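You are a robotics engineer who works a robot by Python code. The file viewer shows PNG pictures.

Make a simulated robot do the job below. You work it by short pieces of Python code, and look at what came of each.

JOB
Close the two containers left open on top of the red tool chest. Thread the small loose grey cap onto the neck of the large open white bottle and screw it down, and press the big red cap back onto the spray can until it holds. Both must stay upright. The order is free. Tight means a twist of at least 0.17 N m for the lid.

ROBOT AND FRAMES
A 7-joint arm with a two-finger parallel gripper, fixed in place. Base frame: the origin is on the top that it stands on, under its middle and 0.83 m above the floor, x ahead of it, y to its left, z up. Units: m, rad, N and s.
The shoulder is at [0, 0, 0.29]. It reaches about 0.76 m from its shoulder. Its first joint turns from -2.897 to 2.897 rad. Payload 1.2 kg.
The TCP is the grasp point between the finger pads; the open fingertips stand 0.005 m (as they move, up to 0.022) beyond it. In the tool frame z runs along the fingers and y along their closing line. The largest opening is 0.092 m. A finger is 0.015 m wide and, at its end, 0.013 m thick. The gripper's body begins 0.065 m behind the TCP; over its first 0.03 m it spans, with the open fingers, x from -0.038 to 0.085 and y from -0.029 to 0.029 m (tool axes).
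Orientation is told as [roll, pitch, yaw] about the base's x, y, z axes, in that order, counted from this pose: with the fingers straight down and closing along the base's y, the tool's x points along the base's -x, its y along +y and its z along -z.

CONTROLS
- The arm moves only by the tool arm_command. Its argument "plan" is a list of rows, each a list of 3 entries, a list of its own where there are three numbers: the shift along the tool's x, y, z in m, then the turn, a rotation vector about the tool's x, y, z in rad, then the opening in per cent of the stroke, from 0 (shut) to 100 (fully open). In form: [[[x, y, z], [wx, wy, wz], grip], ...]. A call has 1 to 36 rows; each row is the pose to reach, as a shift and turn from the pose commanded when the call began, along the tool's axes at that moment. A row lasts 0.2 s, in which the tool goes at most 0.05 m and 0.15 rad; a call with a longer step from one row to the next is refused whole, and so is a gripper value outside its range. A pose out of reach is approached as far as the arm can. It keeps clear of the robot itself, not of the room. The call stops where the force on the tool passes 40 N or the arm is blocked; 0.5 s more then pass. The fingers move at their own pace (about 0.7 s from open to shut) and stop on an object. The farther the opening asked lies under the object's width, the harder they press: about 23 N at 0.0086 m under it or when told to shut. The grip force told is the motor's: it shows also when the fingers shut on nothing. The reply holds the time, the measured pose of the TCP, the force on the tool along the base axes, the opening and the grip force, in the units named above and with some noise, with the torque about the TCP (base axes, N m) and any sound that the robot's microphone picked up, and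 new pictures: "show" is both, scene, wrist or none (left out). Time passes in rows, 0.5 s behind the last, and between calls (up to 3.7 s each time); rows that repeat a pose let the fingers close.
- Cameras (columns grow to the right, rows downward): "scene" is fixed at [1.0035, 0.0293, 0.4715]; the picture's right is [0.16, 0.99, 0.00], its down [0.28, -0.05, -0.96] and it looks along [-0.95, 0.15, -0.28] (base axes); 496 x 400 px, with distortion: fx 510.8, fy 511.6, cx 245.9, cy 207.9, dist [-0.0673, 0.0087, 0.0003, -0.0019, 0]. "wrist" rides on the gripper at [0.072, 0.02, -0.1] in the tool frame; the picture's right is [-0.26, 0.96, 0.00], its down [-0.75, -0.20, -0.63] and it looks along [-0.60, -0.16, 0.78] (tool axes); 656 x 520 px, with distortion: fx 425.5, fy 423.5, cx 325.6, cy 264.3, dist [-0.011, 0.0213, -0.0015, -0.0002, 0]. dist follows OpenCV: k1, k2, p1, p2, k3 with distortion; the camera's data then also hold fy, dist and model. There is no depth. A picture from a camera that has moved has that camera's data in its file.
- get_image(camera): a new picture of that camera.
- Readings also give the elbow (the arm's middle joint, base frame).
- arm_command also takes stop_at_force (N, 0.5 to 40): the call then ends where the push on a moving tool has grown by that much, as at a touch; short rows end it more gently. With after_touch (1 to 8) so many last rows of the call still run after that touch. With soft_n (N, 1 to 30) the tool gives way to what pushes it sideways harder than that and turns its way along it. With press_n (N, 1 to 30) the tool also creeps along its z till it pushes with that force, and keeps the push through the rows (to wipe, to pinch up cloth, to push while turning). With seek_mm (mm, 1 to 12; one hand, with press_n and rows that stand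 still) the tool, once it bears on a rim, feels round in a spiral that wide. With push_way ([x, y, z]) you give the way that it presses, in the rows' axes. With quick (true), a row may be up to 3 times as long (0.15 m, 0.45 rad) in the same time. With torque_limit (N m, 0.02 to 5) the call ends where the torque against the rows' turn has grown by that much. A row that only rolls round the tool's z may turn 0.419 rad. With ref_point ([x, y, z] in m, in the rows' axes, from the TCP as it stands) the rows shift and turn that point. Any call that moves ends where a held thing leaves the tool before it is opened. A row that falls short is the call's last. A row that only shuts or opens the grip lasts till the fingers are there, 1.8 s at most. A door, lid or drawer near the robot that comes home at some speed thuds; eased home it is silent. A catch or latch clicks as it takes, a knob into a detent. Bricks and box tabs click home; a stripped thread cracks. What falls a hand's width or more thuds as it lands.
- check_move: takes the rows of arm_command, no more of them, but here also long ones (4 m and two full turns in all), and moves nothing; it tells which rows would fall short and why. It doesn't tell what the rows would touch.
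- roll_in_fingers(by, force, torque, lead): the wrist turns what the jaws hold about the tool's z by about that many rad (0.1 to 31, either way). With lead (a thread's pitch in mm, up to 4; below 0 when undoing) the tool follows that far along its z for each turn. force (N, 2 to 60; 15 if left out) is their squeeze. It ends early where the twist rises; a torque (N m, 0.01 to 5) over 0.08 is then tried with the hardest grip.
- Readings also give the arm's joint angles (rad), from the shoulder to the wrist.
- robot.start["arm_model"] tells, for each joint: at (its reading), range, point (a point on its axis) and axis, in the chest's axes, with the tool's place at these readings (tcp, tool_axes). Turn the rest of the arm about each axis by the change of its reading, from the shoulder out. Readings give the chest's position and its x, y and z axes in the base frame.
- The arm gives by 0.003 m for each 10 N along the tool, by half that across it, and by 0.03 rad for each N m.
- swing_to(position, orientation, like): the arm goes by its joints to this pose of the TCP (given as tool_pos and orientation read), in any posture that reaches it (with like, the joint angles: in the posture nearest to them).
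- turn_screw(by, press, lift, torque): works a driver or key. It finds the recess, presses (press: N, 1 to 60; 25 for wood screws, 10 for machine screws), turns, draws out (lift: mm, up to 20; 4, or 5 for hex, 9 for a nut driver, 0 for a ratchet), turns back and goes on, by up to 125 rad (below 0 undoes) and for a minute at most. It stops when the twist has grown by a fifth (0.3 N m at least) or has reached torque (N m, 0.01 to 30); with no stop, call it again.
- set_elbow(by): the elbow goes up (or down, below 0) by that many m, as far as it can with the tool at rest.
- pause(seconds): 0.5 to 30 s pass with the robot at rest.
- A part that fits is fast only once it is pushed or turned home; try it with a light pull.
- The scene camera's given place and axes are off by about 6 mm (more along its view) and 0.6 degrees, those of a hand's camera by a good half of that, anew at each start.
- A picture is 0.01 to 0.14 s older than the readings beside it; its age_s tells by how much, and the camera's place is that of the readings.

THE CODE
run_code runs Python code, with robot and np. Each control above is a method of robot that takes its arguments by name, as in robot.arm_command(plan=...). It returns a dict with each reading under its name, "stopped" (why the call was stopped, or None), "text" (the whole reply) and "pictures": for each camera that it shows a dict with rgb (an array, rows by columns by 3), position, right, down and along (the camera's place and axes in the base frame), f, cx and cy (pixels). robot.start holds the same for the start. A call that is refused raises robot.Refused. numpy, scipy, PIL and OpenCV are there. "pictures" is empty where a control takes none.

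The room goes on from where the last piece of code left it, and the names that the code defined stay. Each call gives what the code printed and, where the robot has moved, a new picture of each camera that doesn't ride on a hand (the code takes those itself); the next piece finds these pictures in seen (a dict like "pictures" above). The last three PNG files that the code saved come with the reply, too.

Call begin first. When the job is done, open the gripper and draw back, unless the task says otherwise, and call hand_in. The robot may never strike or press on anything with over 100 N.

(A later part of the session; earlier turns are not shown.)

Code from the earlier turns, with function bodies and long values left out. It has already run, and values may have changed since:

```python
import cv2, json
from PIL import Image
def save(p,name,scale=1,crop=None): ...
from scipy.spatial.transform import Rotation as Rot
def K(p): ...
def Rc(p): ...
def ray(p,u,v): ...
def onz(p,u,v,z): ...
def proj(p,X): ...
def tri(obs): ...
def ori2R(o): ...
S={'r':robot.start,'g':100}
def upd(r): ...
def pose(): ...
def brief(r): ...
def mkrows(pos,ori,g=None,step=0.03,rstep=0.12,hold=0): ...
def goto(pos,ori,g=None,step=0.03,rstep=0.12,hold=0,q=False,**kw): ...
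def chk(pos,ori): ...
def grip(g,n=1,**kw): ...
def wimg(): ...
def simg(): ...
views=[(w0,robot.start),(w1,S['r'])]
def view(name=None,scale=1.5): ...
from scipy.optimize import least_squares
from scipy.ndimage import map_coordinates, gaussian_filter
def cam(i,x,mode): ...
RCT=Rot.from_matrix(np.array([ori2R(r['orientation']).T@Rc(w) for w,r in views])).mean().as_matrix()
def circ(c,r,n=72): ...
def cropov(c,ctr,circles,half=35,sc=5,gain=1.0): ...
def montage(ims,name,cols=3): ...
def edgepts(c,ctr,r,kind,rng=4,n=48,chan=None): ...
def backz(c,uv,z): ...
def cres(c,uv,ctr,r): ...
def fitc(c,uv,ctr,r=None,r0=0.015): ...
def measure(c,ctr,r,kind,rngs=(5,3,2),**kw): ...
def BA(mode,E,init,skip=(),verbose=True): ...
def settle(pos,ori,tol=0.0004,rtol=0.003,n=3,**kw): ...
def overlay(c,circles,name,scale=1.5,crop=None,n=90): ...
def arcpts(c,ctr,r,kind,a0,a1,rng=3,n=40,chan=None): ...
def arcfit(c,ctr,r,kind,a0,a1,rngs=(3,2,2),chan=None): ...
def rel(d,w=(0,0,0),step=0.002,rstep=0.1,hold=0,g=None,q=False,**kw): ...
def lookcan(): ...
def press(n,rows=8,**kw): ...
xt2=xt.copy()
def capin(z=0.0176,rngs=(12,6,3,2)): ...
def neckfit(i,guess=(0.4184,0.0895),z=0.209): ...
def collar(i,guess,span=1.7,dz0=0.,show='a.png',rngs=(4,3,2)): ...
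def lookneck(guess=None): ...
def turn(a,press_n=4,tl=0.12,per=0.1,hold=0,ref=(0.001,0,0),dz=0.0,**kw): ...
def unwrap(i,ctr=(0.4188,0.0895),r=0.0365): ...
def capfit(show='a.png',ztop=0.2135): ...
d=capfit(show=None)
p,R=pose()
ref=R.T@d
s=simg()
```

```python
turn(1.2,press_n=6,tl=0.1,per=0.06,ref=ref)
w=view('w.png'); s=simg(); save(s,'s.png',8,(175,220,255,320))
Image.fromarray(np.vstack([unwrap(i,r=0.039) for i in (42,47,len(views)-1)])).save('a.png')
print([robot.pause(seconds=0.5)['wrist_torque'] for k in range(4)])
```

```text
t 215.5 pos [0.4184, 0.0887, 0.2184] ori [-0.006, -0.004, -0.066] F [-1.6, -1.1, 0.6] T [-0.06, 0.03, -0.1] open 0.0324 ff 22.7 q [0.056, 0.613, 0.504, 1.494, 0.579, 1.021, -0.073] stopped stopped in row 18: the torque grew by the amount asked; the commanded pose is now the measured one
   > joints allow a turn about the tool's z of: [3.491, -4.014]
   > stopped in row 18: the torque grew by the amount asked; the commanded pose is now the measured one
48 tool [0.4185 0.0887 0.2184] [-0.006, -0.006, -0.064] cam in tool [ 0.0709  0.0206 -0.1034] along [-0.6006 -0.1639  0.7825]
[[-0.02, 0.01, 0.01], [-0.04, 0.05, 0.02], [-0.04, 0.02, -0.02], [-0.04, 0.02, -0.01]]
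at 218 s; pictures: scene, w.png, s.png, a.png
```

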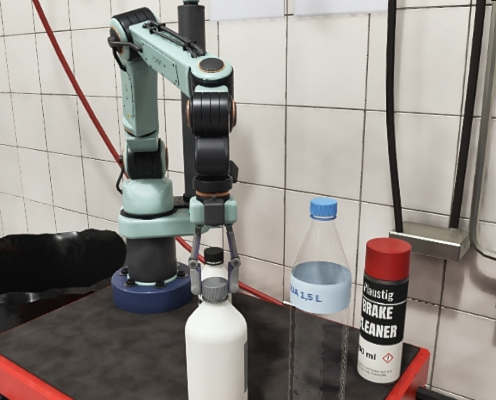

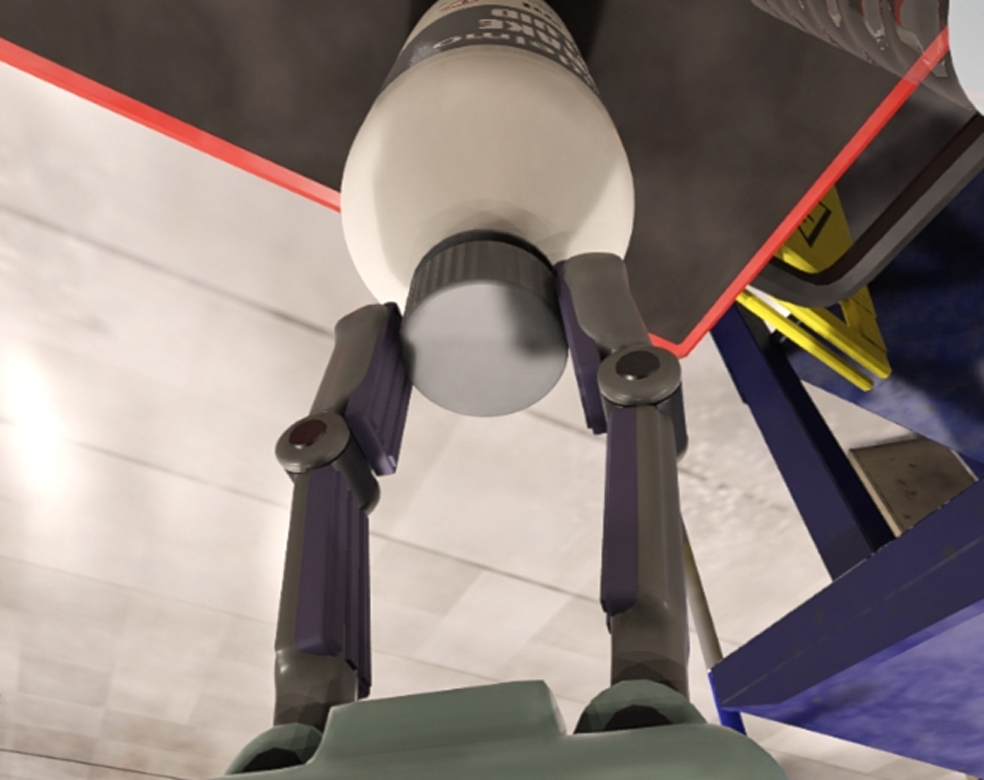

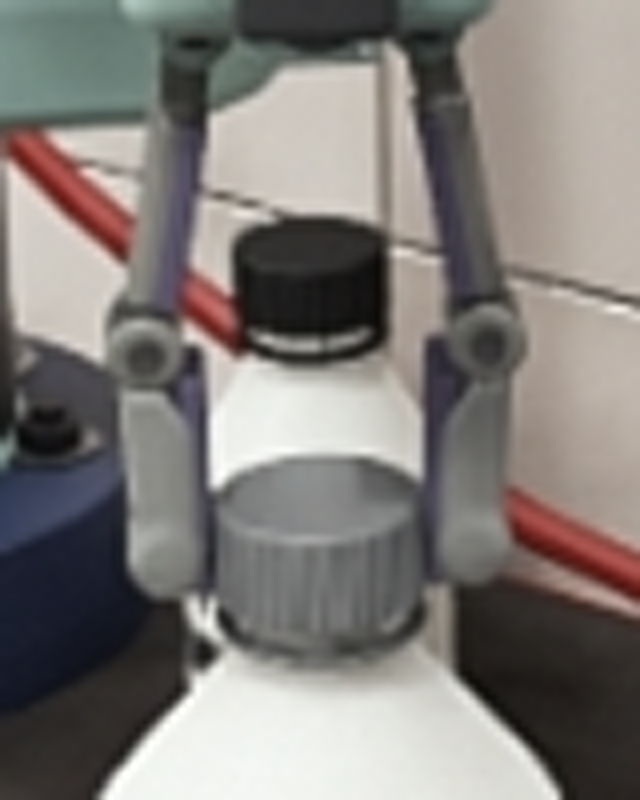

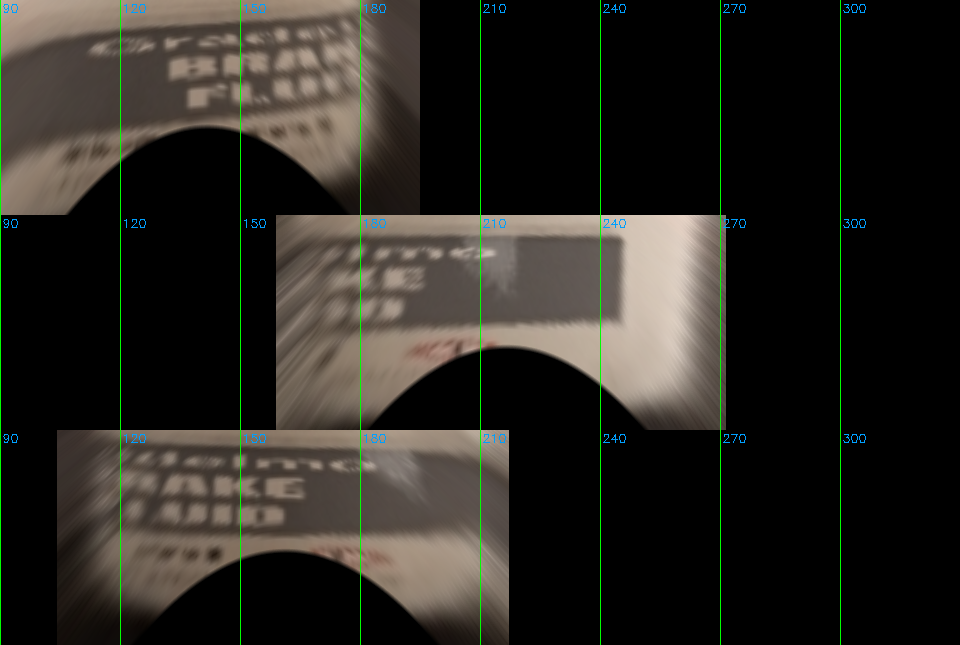

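```python
def capdepth():
    w=wimg(); r=S['r']; c=cam((w,r),xt2,'tool'); p,R=pose()
    x=p+R@np.array([0,0,0.0056])
    for rg in (6,3,2):
        e=edgepts(c,x,0.0162,'abs',rg,n=72)
        s=least_squares(lambda x:np.r_[cres(c,e,x,0.0162),(R[:,0]@(x-p)+0.0003)/0.0002],x,loss='soft_l1',f_scale=0.3,x_scale=0.001); x=s.x
    return R.T@(x-p),w
grip(0)
print(capdepth()[0])
for n in (8,12,15,18):
    r=upd(robot.arm_command(plan=[[[0,0,0],[0,0,0],S['g']]]*7,press_n=n))
    d,w=capdepth(); print(n,r['tool_pos'],r['mean force'],r['wrist_torque'],r['opening'],r['finger_force'],d,r['stopped'])
    if d[2]<0.0035: break
save(w,'w.png',1.5); s=simg(); save(s,'s.png',8,(175,220,255,320))
```

```text
t 218.4 pos [0.4186, 0.0887, 0.2184] ori [-0.006, -0.006, -0.064] F [-0.4, -0.3, -0.5] T [-0.01, 0.05, -0.03] open 0.0324 ff 22.2 q [0.058, 0.613, 0.506, 1.494, 0.576, 1.019, -0.075] stopped None
   > mean force: [-0.79, -0.54, 0.13]
   > joints allow a turn about the tool's z of: [3.491, -4.014]
[-0.0018 -0.0003  0.007 ]
8 [0.4184, 0.0887, 0.2184] [-1.55, -0.61, 7.51] [-0.14, 0.01, -0.03] 0.0324 21.9 [-0.0018 -0.0003  0.007 ] None
12 [0.4184, 0.0887, 0.2184] [-1.89, -0.6, 11.79] [-0.1, 0.02, -0.11] 0.0324 21.9 [-0.0016 -0.0003  0.0067] None
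15 [0.4201, 0.0891, 0.2188] [-2.61, -0.91, 14.23] [-0.08, 0.04, -0.05] 0.0324 22.5 [-0.0021 -0.0004  0.0072] None
18 [0.4203, 0.0891, 0.2188] [-3.25, -1.36, 17.75] [-0.1, 0.07, -0.04] 0.0324 22.6 [-0.0018 -0.0003  0.0067] None
at 225 s; pictures: scene, w.png, s.png
```

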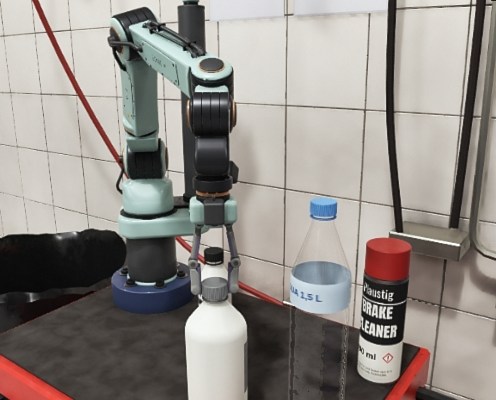

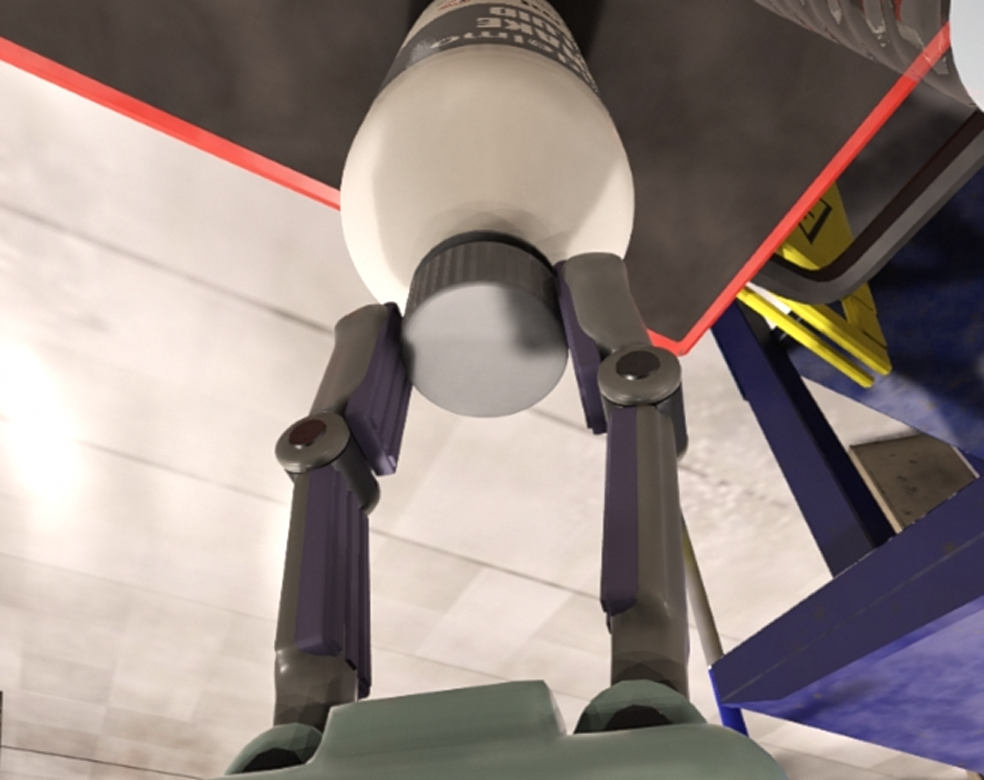

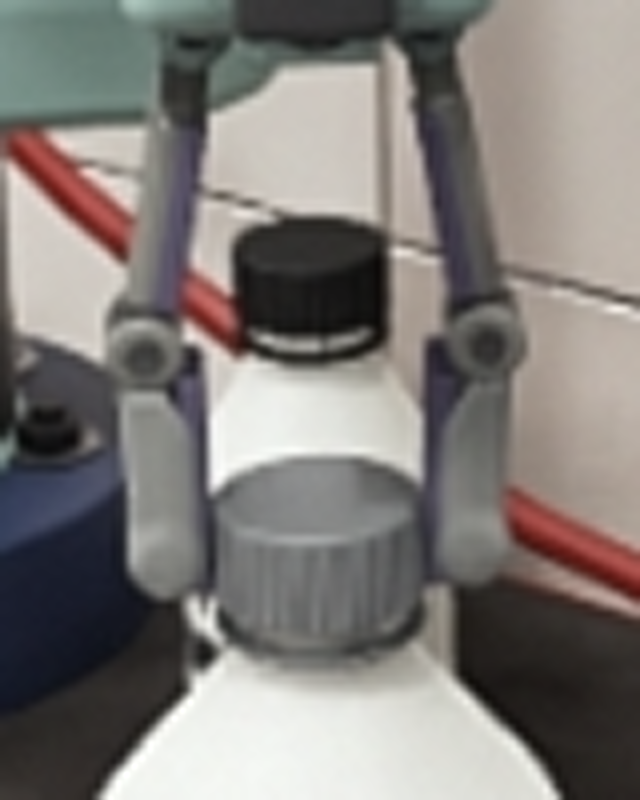

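```python
base=[robot.pause(seconds=0.5)['wrist_torque'] for k in range(4)]; print(np.mean(base,0))
r=turn(0.3,press_n=18,tl=0.28,per=0.02,ref=(-0.001,0,0))
print([robot.pause(seconds=0.5)['wrist_torque'] for k in range(4)])
w=view('w.png'); s=simg(); save(s,'s.png',8,(175,220,255,320))
print(capdepth()[0])
Image.fromarray(np.vstack([unwrap(i,r=0.039) for i in (48,len(views)-1)])).save('a.png')
```

```text
[-0.0475  0.0675 -0.0875]
t 231.8 pos [0.4214, 0.0917, 0.2196] ori [-0.001, -0.012, -0.354] F [-0.1, 0.6, 18.7] T [0.04, 0.0, 0.25] open 0.0324 ff 23.1 q [0.08, 0.628, 0.564, 1.485, 0.644, 1.004, 0.182] stopped None
   > joints allow a turn about the tool's z of: [3.142, -4.363]
[[-0.03, -0.06, 0.21], [-0.06, -0.07, 0.19], [-0.03, -0.04, 0.14], [0.03, -0.13, 0.15]]
49 tool [0.4215 0.0914 0.2195] [0.005, -0.011, -0.36] cam in tool [ 0.074   0.0187 -0.0986] along [-0.6046 -0.1652  0.7793]
[-0.0016 -0.0001  0.006 ]
at 234 s; pictures: scene, w.png, s.png, a.png
```

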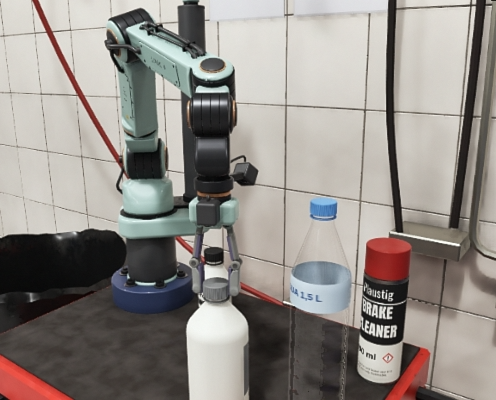

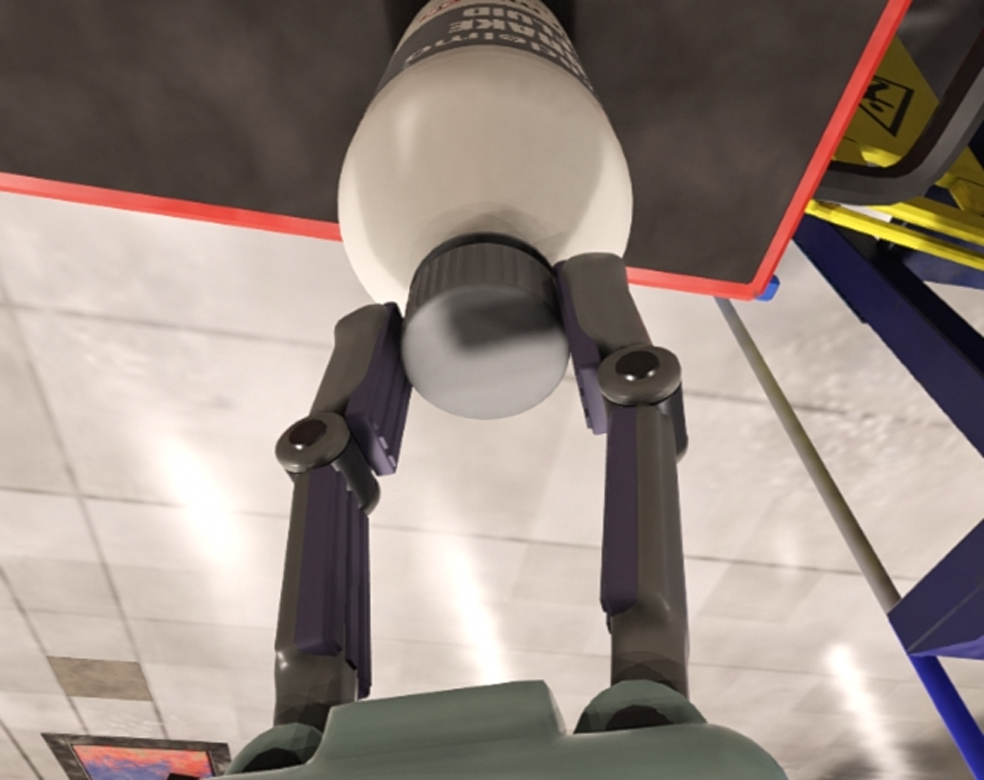

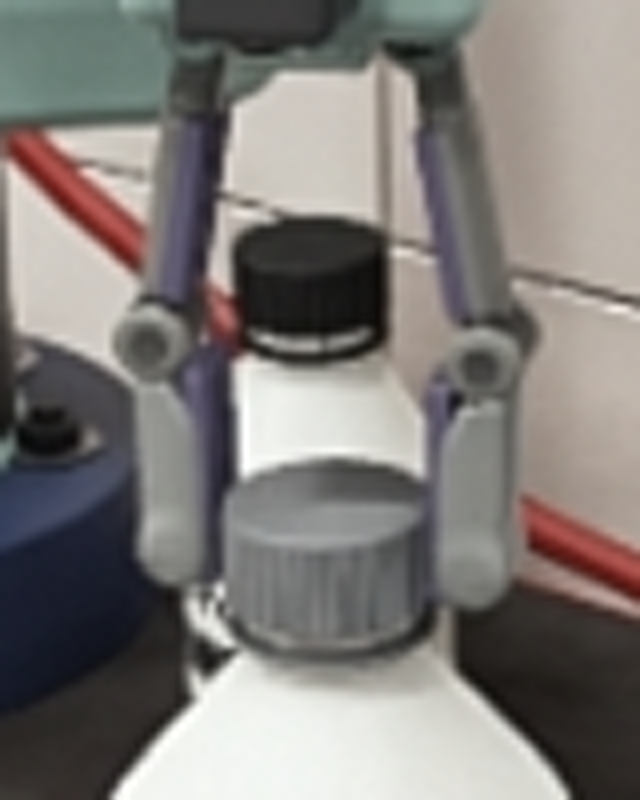

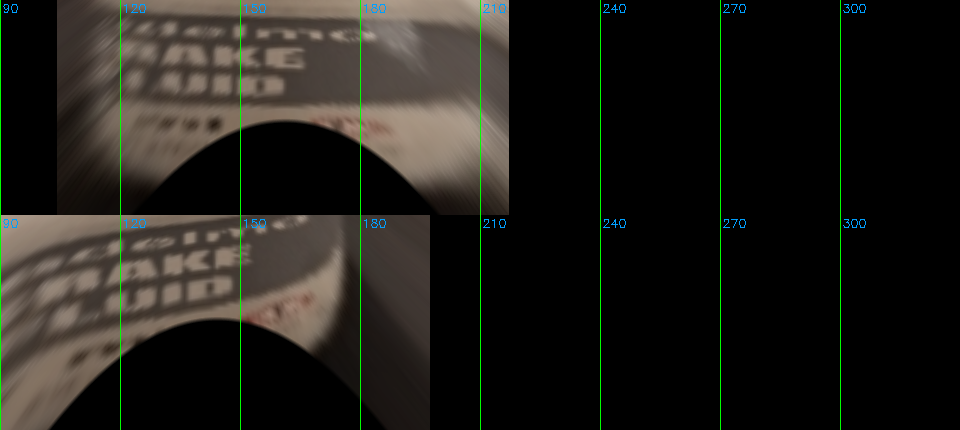

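```python
def unwrapT(w,r,z0,z1,dz,a0=-40,a1=40,da=0.1,cx=-0.001):
    # in the tool frame: cylinder about the tool axis, angle 0 = toward the camera
    R=RCT@Rot.from_rotvec(xt2[3:6]).as_matrix(); P=np.array([0.072,0.02,-0.1])+RCT@xt2[:3]
    c=dict(w); c.update(position=P,right=R[:,0],down=R[:,1],along=R[:,2])
    A,Z=np.meshgrid(np.radians(15.5+np.arange(a0,a1,da)),np.arange(z0,z1,dz))
    Q=np.c_[cx+r*np.cos(A.ravel()),r*np.sin(A.ravel()),Z.ravel()]
    uv=proj(c,Q).reshape(A.shape+(2,)).astype(np.float32)
    return cv2.remap(w['rgb'],uv[...,0],uv[...,1],cv2.INTER_CUBIC)
def strip(w): return np.vstack([unwrapT(w,0.0162,0.008,0.022,0.0002),unwrapT(w,0.039,0.075,0.17,0.0008)])
def shift(a,b,m=150):
    f=lambda x:(lambda g:g-gaussian_filter(g,(1,60)))(x.astype(np.float32).mean(2)).astype(np.float32)
    A,B=f(a),f(b); res=cv2.matchTemplate(B,A[10:-10,m:-m],cv2.TM_CCOEFF_NORMED); k=np.unravel_index(res.argmax(),res.shape)
    return round((k[1]-m)*0.1,1),round(float(res.max()),2)
def relang(wa,wb):
    a,b=strip(wa),strip(wb); print('cap in hand deg',shift(a[:70],b[:70],45),'bottle in hand deg',shift(a[70:],b[70:]))
relang(views[48][0],views[49][0])
Image.fromarray(np.clip(np.vstack([strip(views[i][0]) for i in (47,48,49)])*1.6,0,255).astype(np.uint8)).save('a.png')
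for k in range(8):
    f=S['r']['mean force'][2]
    if f<1.0: break
    r=rel([0,0,min(0.002,max(0.0007,f*0.0003))],hold=3,q=True); print(r['tool_pos'],r['mean force'],r['wrist_torque'])
```

```text
cap in hand deg (np.float64(-1.2), 0.82) bottle in hand deg (np.float64(-13.2), 0.77)
[0.4216, 0.0915, 0.2195] [-0.03, 0.96, 14.35] [0.03, -0.16, 0.13]
[0.4216, 0.0914, 0.2195] [1.27, 1.05, 7.48] [0.09, -0.1, 0.05]
[0.4216, 0.0914, 0.2195] [1.21, 1.32, 4.18] [0.15, -0.19, 0.04]
[0.4208, 0.0893, 0.2187] [1.65, 1.77, 0.37] [0.2, -0.2, -0.02]
at 238 s; pictures: scene, a.png
```

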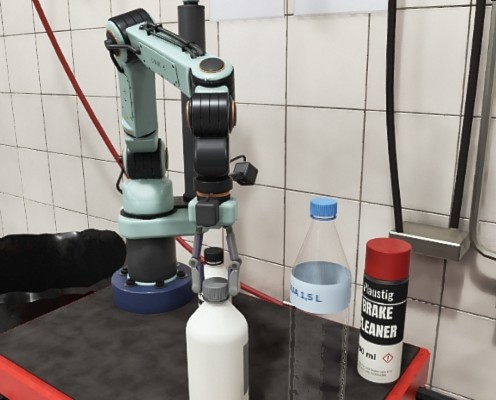

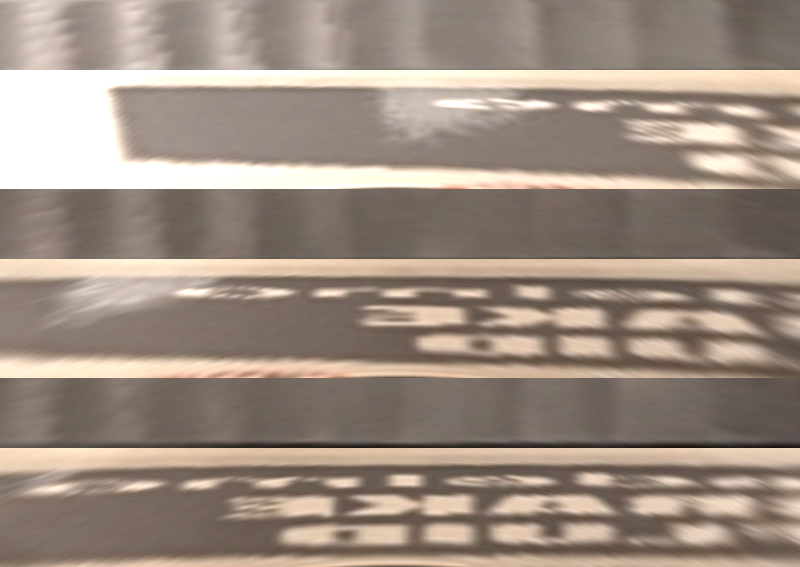

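```python
rel([0,0,0.006],step=0.0015,hold=3)
W=-S['r']['mean force'][2]; print('weight',W)
wA=wimg(); s=simg(); save(s,'s.png',3,(150,200,300,400))
```

```text
t 239.4 pos [0.419, 0.0897, 0.2225] ori [-0.003, -0.001, -0.367] F [0.2, -0.3, -6.3] T [-0.03, 0.06, -0.05] open 0.0324 ff 22.3 q [0.079, 0.623, 0.559, 1.477, 0.648, 1.023, 0.183] stopped None
   > mean force: [0.42, -0.49, -3.21]
   > joints allow a turn about the tool's z of: [3.142, -4.363]
weight 3.21
at 239 s; pictures: scene, s.png
```

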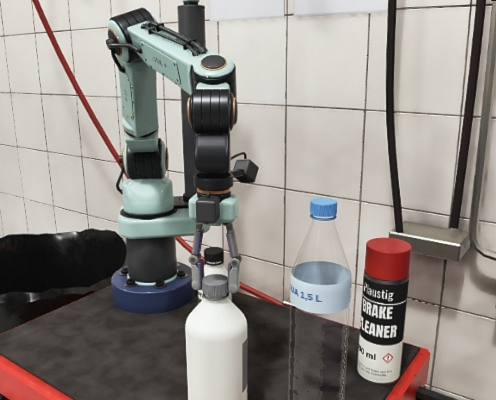

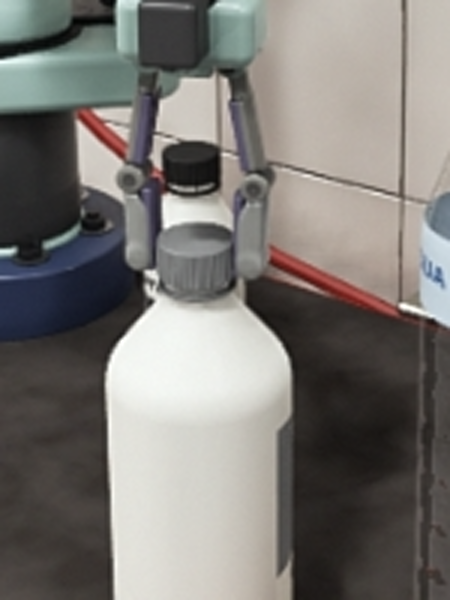

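```python
rel([0,0,0.003],step=0.001,hold=4)
W=-S['r']['mean force'][2]; print('weight',W)
assert W>3
wA=wimg()
rel([0.02,0.003,0],w=[0,0,0.87],step=0.001,rstep=0.04,hold=4)
wB=wimg(); relang(wA,wB)
for k in range(14):
    r=rel([0,0,-0.001],hold=3,q=True); print(r['tool_pos'],r['orientation'],r['mean force'],r['wrist_torque'])
    if r['mean force'][2]>-1.0: break
w=view('w.png')
Image.fromarray(np.vstack([unwrap(26,r=0.039),unwrap(len(views)-1,ctr=S['r']['tool_pos'][:2],r=0.039)])).save('a.png')
```

```text
t 241.1 pos [0.4199, 0.089, 0.2277] ori [-0.003, -0.001, -0.367] F [-0.8, 0.5, -7.0] T [0.05, -0.01, 0.01] open 0.0324 ff 22.3 q [0.073, 0.614, 0.552, 1.468, 0.651, 1.04, 0.176] stopped None
   > mean force: [0.09, -0.17, -7.39]
   > joints allow a turn about the tool's z of: [3.142, -4.363]
weight 7.39
t 246.4 pos [0.4397, 0.092, 0.2272] ori [-0.001, -0.005, 0.504] F [-0.6, 0.1, -6.4] T [0.01, 0.03, -0.01] open 0.0324 ff 22.1 q [-0.072, 0.634, 0.288, 1.379, 0.398, 1.114, -0.56] stopped None
   > mean force: [0.14, -0.05, -7.03]
   > joints allow a turn about the tool's z of: [4.189, -3.491]
cap in hand deg (np.float64(-0.6), 0.44) bottle in hand deg (np.float64(0.0), 0.99)
[0.4392, 0.0929, 0.2261] [-0.001, -0.005, 0.504] [0.09, -0.18, -7.09] [-0.02, 0.01, 0.0]
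[0.4392, 0.093, 0.2261] [-0.001, -0.005, 0.504] [0.2, 0.4, -6.98] [-0.01, 0.01, 0.04]
[0.4406, 0.0932, 0.2248] [-0.001, -0.005, 0.504] [0.17, 0.08, -7.21] [0.0, 0.01, 0.02]
[0.4385, 0.0929, 0.2214] [-0.001, -0.005, 0.504] [-0.31, 0.09, -7.63] [-0.05, 0.02, 0.02]
[0.4402, 0.0926, 0.2211] [-0.001, -0.005, 0.504] [0.0, -0.15, -7.5] [-0.03, -0.01, 0.01]
[0.4389, 0.0931, 0.2207] [-0.001, -0.005, 0.504] [-0.13, -0.11, -7.23] [0.01, 0.01, -0.01]
[0.4389, 0.0931, 0.2207] [-0.001, -0.005, 0.504] [-0.17, 0.04, -7.09] [0.0, 0.02, 0.01]
[0.4403, 0.0922, 0.2187] [-0.001, -0.005, 0.504] [0.07, 0.34, -7.33] [0.02, -0.02, 0.02]
[0.4404, 0.0922, 0.2185] [-0.001, -0.005, 0.504] [-0.08, 0.11, -7.17] [0.0, -0.01, 0.01]
[0.4416, 0.0927, 0.2182] [-0.001, -0.005, 0.504] [-0.05, 0.03, -4.01] [-0.01, 0.05, -0.02]
[0.4417, 0.0926, 0.2181] [0.001, -0.005, 0.504] [-0.32, -0.44, -0.6] [0.05, 0.0, -0.02]
50 tool [0.4416 0.0926 0.2181] [0.001, -0.005, 0.504] cam in tool [ 0.0723  0.0205 -0.0998] along [-0.6026 -0.1675  0.7803]
at 257 s; pictures: scene, w.png, a.png
```

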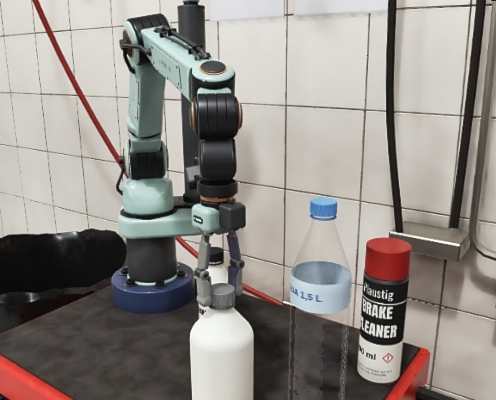

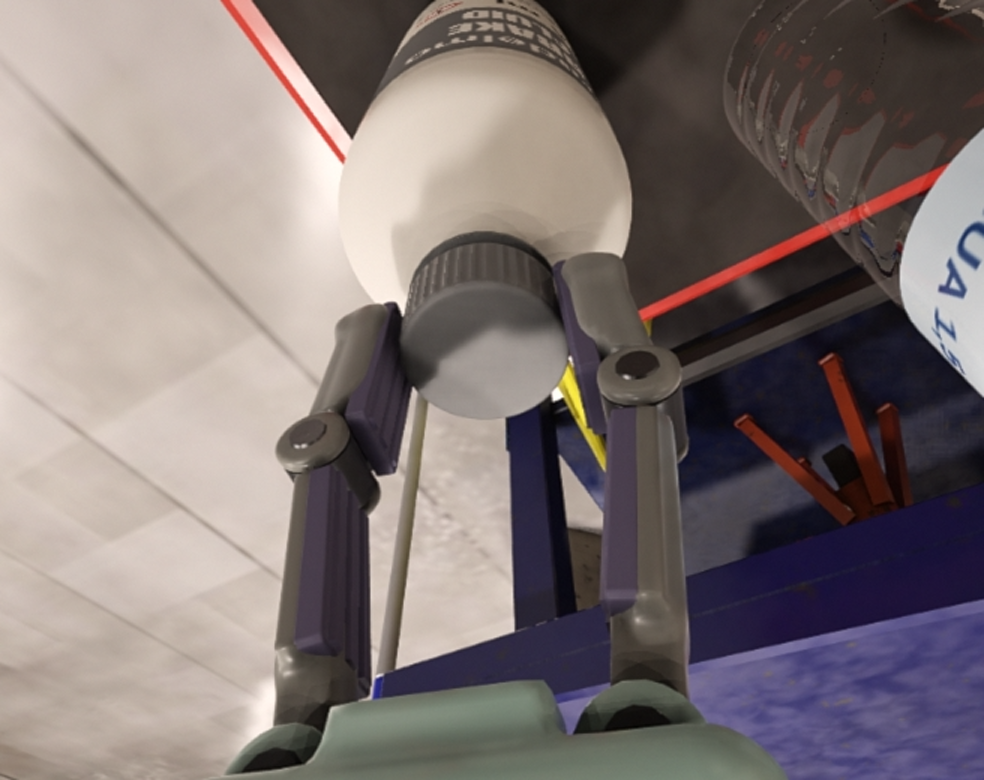

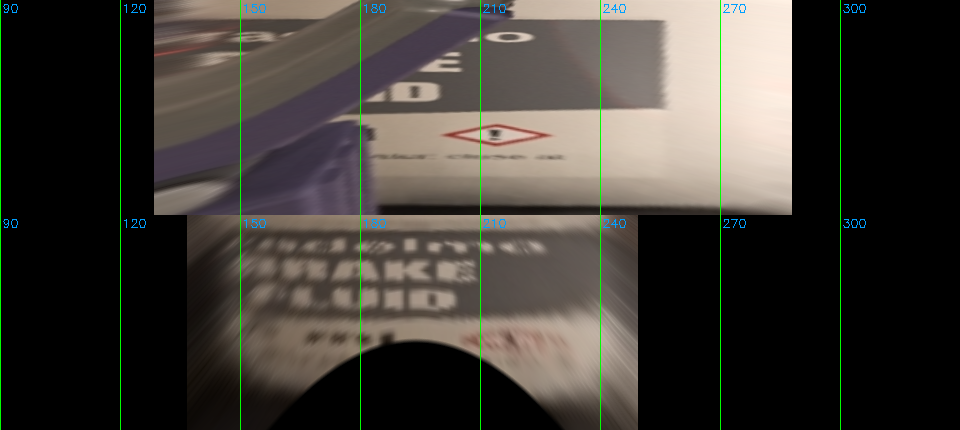

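```python
w_ref=wimg()
press(12,rows=6); press(20,rows=8)
for k in range(4):
    r=turn(0.06,press_n=20,tl=0.33,per=0.015,ref=(-0.0015,0,0))
    d,w=capdepth(); relang(w_ref,w); print('   depth',d)
    if r['stopped'] or r['wrist_torque'][2]>=0.29 or d[2]<0.0035: break
save(w,'w.png',1.5); s=simg(); save(s,'s.png',8,(180,230,260,330))
```

```text
t 258.2 pos [0.4418, 0.0925, 0.2181] ori [-0.001, -0.004, 0.506] F [-0.7, -1.2, 5.1] T [0.08, 0.05, 0.0] open 0.0324 ff 22.3 q [-0.065, 0.648, 0.297, 1.389, 0.389, 1.091, -0.55] stopped None
   > mean force: [-0.04, -1.03, 3.84]
   > joints allow a turn about the tool's z of: [4.189, -3.491]
t 260.1 pos [0.4417, 0.0918, 0.2182] ori [-0.004, -0.005, 0.505] F [-1.0, -2.4, 11.7] T [0.07, 0.07, 0.01] open 0.0324 ff 22.4 q [-0.066, 0.648, 0.295, 1.389, 0.389, 1.087, -0.55] stopped None
   > mean force: [-0.69, -1.77, 11.83]
   > joints allow a turn about the tool's z of: [4.189, -3.491]
t 261.3 pos [0.441, 0.093, 0.2189] ori [-0.004, -0.007, 0.457] F [-2.0, -1.5, 12.1] T [-0.05, 0.13, 0.1] open 0.0324 ff 22.3 q [-0.066, 0.648, 0.302, 1.389, 0.407, 1.086, -0.51] stopped None
   > joints allow a turn about the tool's z of: [4.014, -3.665]
cap in hand deg (np.float64(-0.1), 0.95) bottle in hand deg (np.float64(0.7), 0.8)
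   depth [-0.001  -0.0003  0.0052]
t 262.3 pos [0.44, 0.0947, 0.2189] ori [-0.007, -0.011, 0.395] F [-2.7, -0.8, 14.5] T [0.0, 0.0, 0.12] open 0.0324 ff 21.7 q [-0.058, 0.646, 0.319, 1.395, 0.422, 1.077, -0.457] stopped None
   > joints allow a turn about the tool's z of: [4.014, -3.665]
cap in hand deg (np.float64(-0.4), 0.93) bottle in hand deg (np.float64(1.2), 0.69)
   depth [-0.0009 -0.0003  0.005 ]
t 263.4 pos [0.4408, 0.094, 0.2193] ori [-0.004, -0.01, 0.337] F [-2.3, 1.0, 14.2] T [0.01, -0.09, 0.14] open 0.0324 ff 22.1 q [-0.054, 0.653, 0.33, 1.386, 0.436, 1.08, -0.412] stopped None
   > joints allow a turn about the tool's z of: [4.014, -3.665]
cap in hand deg (np.float64(-0.5), 0.89) bottle in hand deg (np.float64(1.3), 0.68)
   depth [-0.001  -0.0004  0.0053]
t 264.8 pos [0.4416, 0.0948, 0.219] ori [-0.004, -0.014, 0.275] F [1.0, 1.8, 10.8] T [0.05, 0.02, 0.06] open 0.0324 ff 22.3 q [-0.047, 0.653, 0.347, 1.389, 0.457, 1.072, -0.356] stopped None
   > joints allow a turn about the tool's z of: [3.84, -3.84]
cap in hand deg (np.float64(-0.5), 0.82) bottle in hand deg (np.float64(0.9), 0.77)
   depth [-0.0005 -0.0005  0.0046]
at 265 s; pictures: scene, w.png, s.png
```

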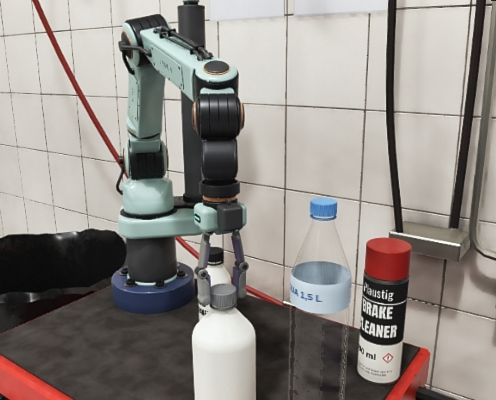

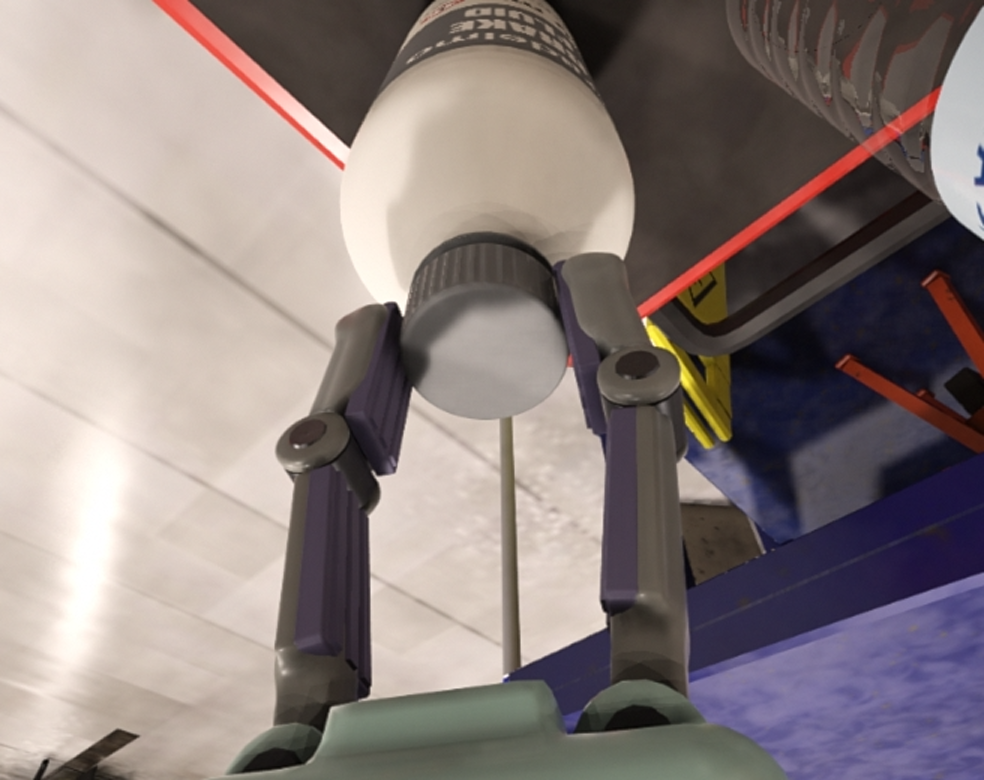

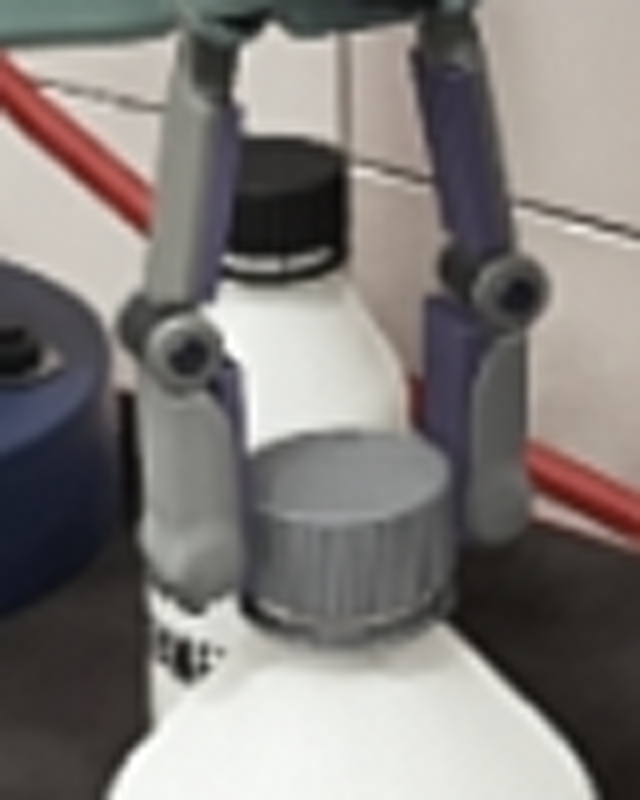

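```python
def unload():
    r=upd(robot.pause(seconds=0.5))
    for k in range(10):
        f=S['r']['mean force'][2]
        if f<1.5: break
        r=rel([0,0,min(0.002,max(0.0006,f*0.00025))],hold=3,q=True); print(r['tool_pos'],r['mean force'],r['wrist_torque'])
unload()
grip(42); grip(55)
p,R=pose()
goto([p[0],p[1],0.2215],[0,0,0.6],hold=2)
d=capfit(show=None,ztop=0.2125)
rel([d[0],d[1],d[2]+0.0065],step=0.001,hold=2)
d=capfit(ztop=0.2125)
s=simg(); save(s,'s.png',8,(180,230,260,330))
```

```text
[0.4413, 0.0947, 0.2191] [1.27, 0.66, 6.5] [0.01, -0.07, 0.02]
[0.4415, 0.0945, 0.2191] [1.06, 1.8, 2.56] [0.25, -0.03, -0.03]
[0.4416, 0.0944, 0.2191] [0.78, 2.14, 3.0] [0.27, 0.0, -0.05]
[0.4406, 0.0942, 0.2184] [0.02, 2.24, 0.54] [0.35, 0.01, -0.05]
t 270.4 pos [0.4406, 0.0938, 0.2187] ori [0.006, -0.01, 0.269] F [0.1, 0.0, -0.3] T [-0.02, -0.03, -0.03] open 0.0381 ff 0.1 q [-0.035, 0.651, 0.353, 1.389, 0.449, 1.079, -0.353] stopped None
   > mean force: [0.11, 0.14, -2.27]
   > joints allow a turn about the tool's z of: [3.84, -3.84]
t 270.9 pos [0.4406, 0.0938, 0.2187] ori [0.006, -0.01, 0.269] F [-0.2, 0.2, -0.3] T [0.02, -0.01, -0.01] open 0.0506 ff 0.0 q [-0.035, 0.651, 0.353, 1.389, 0.449, 1.077, -0.353] stopped None
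   > mean force: [-0.12, -0.24, 0.39]
   > joints allow a turn about the tool's z of: [3.84, -3.84]
t 272.1 pos [0.4399, 0.0915, 0.2174] ori [-0.012, 0.008, 0.597] F [-0.4, -0.2, 0.3] T [0.07, -0.04, -0.02] open 0.0506 ff 0.0 q [-0.101, 0.648, 0.246, 1.384, 0.361, 1.103, -0.623] stopped None
   > mean force: [0.04, 0.04, 0.13]
   > joints allow a turn about the tool's z of: [4.189, -3.491]
51 tool [0.4399 0.0914 0.2175] [-0.012, 0.006, 0.597] cam in tool [ 0.0701  0.0204 -0.1007] along [-0.6022 -0.1617  0.7819]
cap top [0.4423 0.0922 0.2129] err 0.43 72 cap-tcp [ 0.0024  0.0008 -0.0046] in tool [-0.0025 -0.0007  0.0046]
t 273.8 pos [0.4423, 0.0955, 0.2202] ori [-0.012, 0.008, 0.597] F [0.7, -0.3, -0.1] T [-0.02, -0.02, 0.0] open 0.0506 ff 0.0 q [-0.108, 0.654, 0.241, 1.365, 0.363, 1.115, -0.625] stopped None
   > mean force: [0.24, 0.18, 0.01]
   > joints allow a turn about the tool's z of: [4.189, -3.491]
52 tool [0.4423 0.0955 0.2202] [-0.012, 0.006, 0.597] cam in tool [ 0.0716  0.0207 -0.1001] along [-0.6015 -0.1625  0.7821]
cap top [0.4427 0.0946 0.2133] err 0.39 72 cap-tcp [ 0.0004 -0.0009 -0.0069] in tool [ 0.0001 -0.0009  0.0069]
at 274 s; pictures: scene, a.png, s.png
```

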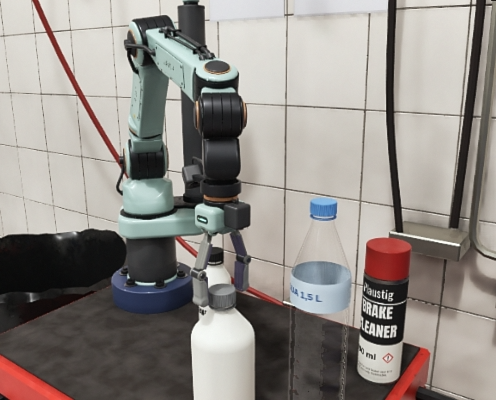

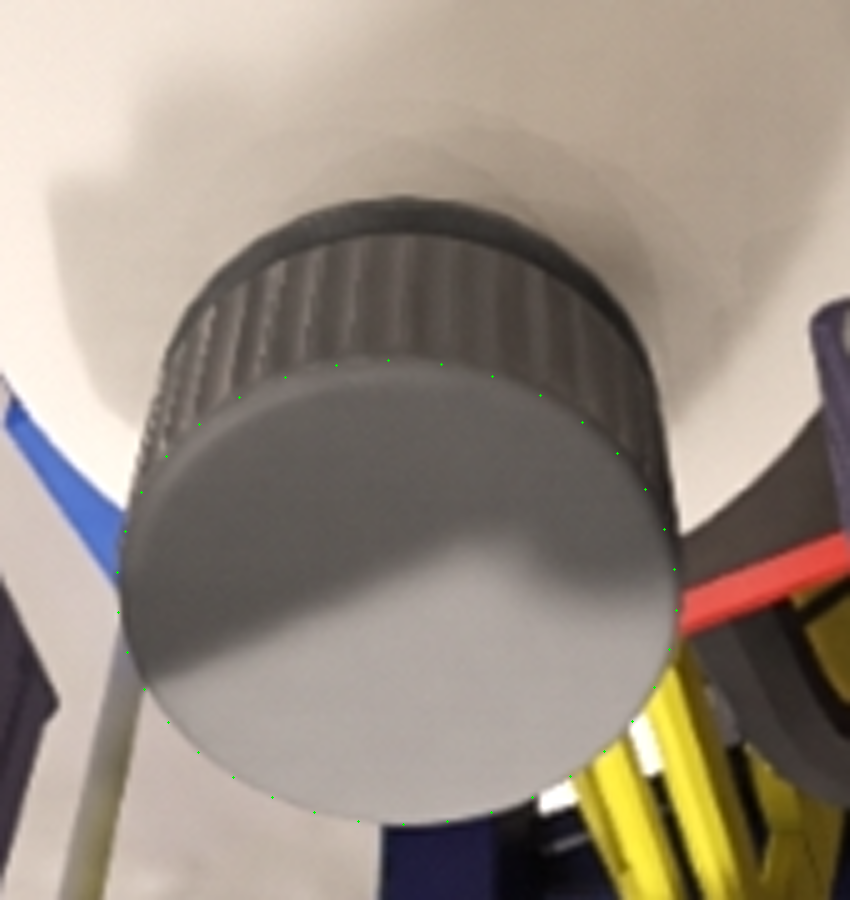

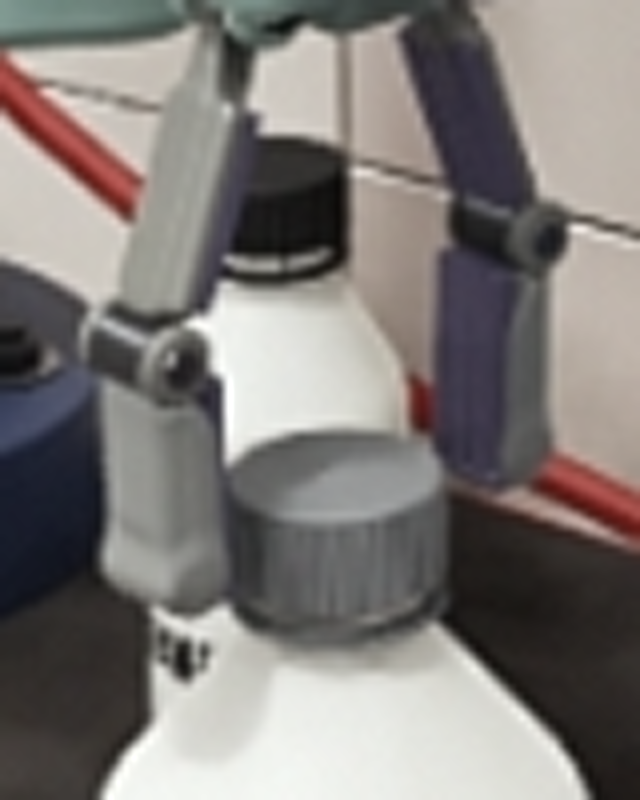

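```python
rel([0.0004,-0.0008,0],w=[0.008,-0.004,0],hold=2)
d=capfit(show=None,ztop=0.2128)
if np.linalg.norm(d[:2])>0.0006:
    rel([d[0],d[1],0],hold=2); d=capfit(show=None,ztop=0.2128)
grip(40); grip(31); grip(0)
d,w=capdepth(); print(d)
press(12,rows=6); press(24,rows=8)
d,w_ref=capdepth(); print(d)
```

```text
t 275.0 pos [0.443, 0.0943, 0.2199] ori [-0.003, 0.002, 0.596] F [0.6, 0.2, -0.4] T [0.01, 0.02, -0.02] open 0.0506 ff 0.2 q [-0.094, 0.653, 0.25, 1.367, 0.354, 1.112, -0.623] stopped None
   > mean force: [-0.21, 0.08, -0.27]
   > joints allow a turn about the tool's z of: [4.189, -3.491]
53 tool [0.443  0.0944 0.2199] [-0.003, 0.002, 0.596] cam in tool [ 0.072   0.0199 -0.0999] along [-0.603  -0.1627  0.781 ]
cap top [0.4425 0.0947 0.2131] err 0.37 72 cap-tcp [-0.0005  0.0003 -0.0068] in tool [0.0003 0.0006 0.0068]
t 276.3 pos [0.443, 0.0944, 0.2199] ori [-0.003, 0.002, 0.596] F [-0.6, -0.9, 0.5] T [0.0, 0.03, 0.01] open 0.0363 ff 0.1 q [-0.096, 0.653, 0.25, 1.367, 0.354, 1.112, -0.623] stopped None
   > mean force: [0.42, -0.01, 0.19]
   > joints allow a turn about the tool's z of: [4.189, -3.491]
t 277.1 pos [0.4428, 0.0946, 0.2201] ori [-0.003, 0.002, 0.596] F [-0.8, 1.8, 1.1] T [0.01, 0.02, 0.02] open 0.0316 ff 7.4 q [-0.096, 0.653, 0.25, 1.367, 0.354, 1.112, -0.623] stopped None
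   > mean force: [-0.04, 0.68, 0.47]
   > joints allow a turn about the tool's z of: [4.189, -3.491]
t 277.7 pos [0.4427, 0.0939, 0.2202] ori [-0.001, -0.002, 0.597] F [0.1, 1.1, -0.7] T [0.03, -0.02, 0.02] open 0.0316 ff 22.2 q [-0.091, 0.651, 0.253, 1.37, 0.351, 1.112, -0.621] stopped None
   > mean force: [-0.26, 1.1, 0.76]
   > joints allow a turn about the tool's z of: [4.189, -3.491]
[ 0.0006 -0.0002  0.0065]
t 279.1 pos [0.4427, 0.0947, 0.22] ori [-0.004, 0.0, 0.599] F [-0.5, 1.5, 11.9] T [-0.02, 0.1, -0.02] open 0.0316 ff 21.9 q [-0.094, 0.653, 0.251, 1.37, 0.353, 1.11, -0.621] stopped None
   > mean force: [-1.32, 1.72, 10.8]
   > joints allow a turn about the tool's z of: [4.189, -3.491]
t 280.9 pos [0.443, 0.0948, 0.2199] ori [-0.001, -0.004, 0.601] F [-3.8, 1.4, 25.7] T [0.05, 0.11, 0.05] open 0.0316 ff 21.7 q [-0.091, 0.651, 0.255, 1.372, 0.349, 1.105, -0.62] stopped None
   > mean force: [-3.32, 1.99, 22.17]
   > joints allow a turn about the tool's z of: [4.189, -3.491]
[ 0.0002 -0.0002  0.0068]
at 281 s; pictures: scene
```

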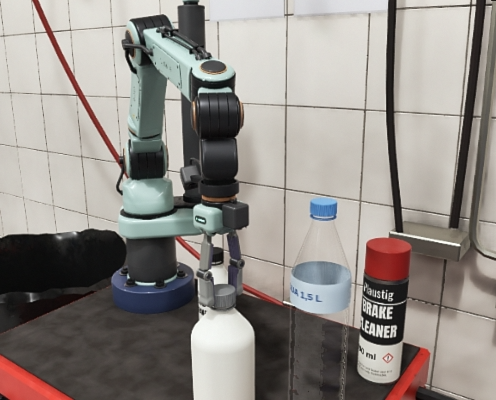

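```python
r=turn(0.16,press_n=25,tl=0.30,per=0.02,ref=None)
d,w=capdepth(); relang(w_ref,w); print('   depth',d)
print([robot.pause(seconds=0.5)['wrist_torque'] for k in range(3)])
Image.fromarray(np.clip(np.vstack([strip(w_ref),strip(w)])*1.6,0,255).astype(np.uint8)).save('a.png')
save(w,'w.png',1.5); s=simg(); save(s,'s.png',8,(180,230,260,330))
```

```text
t 284.5 pos [0.4446, 0.0946, 0.2175] ori [-0.006, -0.009, 0.452] F [-1.2, 0.3, 25.5] T [0.04, 0.01, 0.28] open 0.0316 ff 22.8 q [-0.079, 0.658, 0.284, 1.37, 0.393, 1.093, -0.499] stopped None
   > joints allow a turn about the tool's z of: [4.014, -3.665]
cap in hand deg (np.float64(-1.7), 0.93) bottle in hand deg (np.float64(-3.8), 0.92)
   depth [ 0.     -0.0003  0.006 ]
[[0.06, 0.02, 0.24], [0.04, -0.03, 0.24], [0.09, -0.02, 0.19]]
at 286 s; pictures: scene, a.png, w.png, s.png
```

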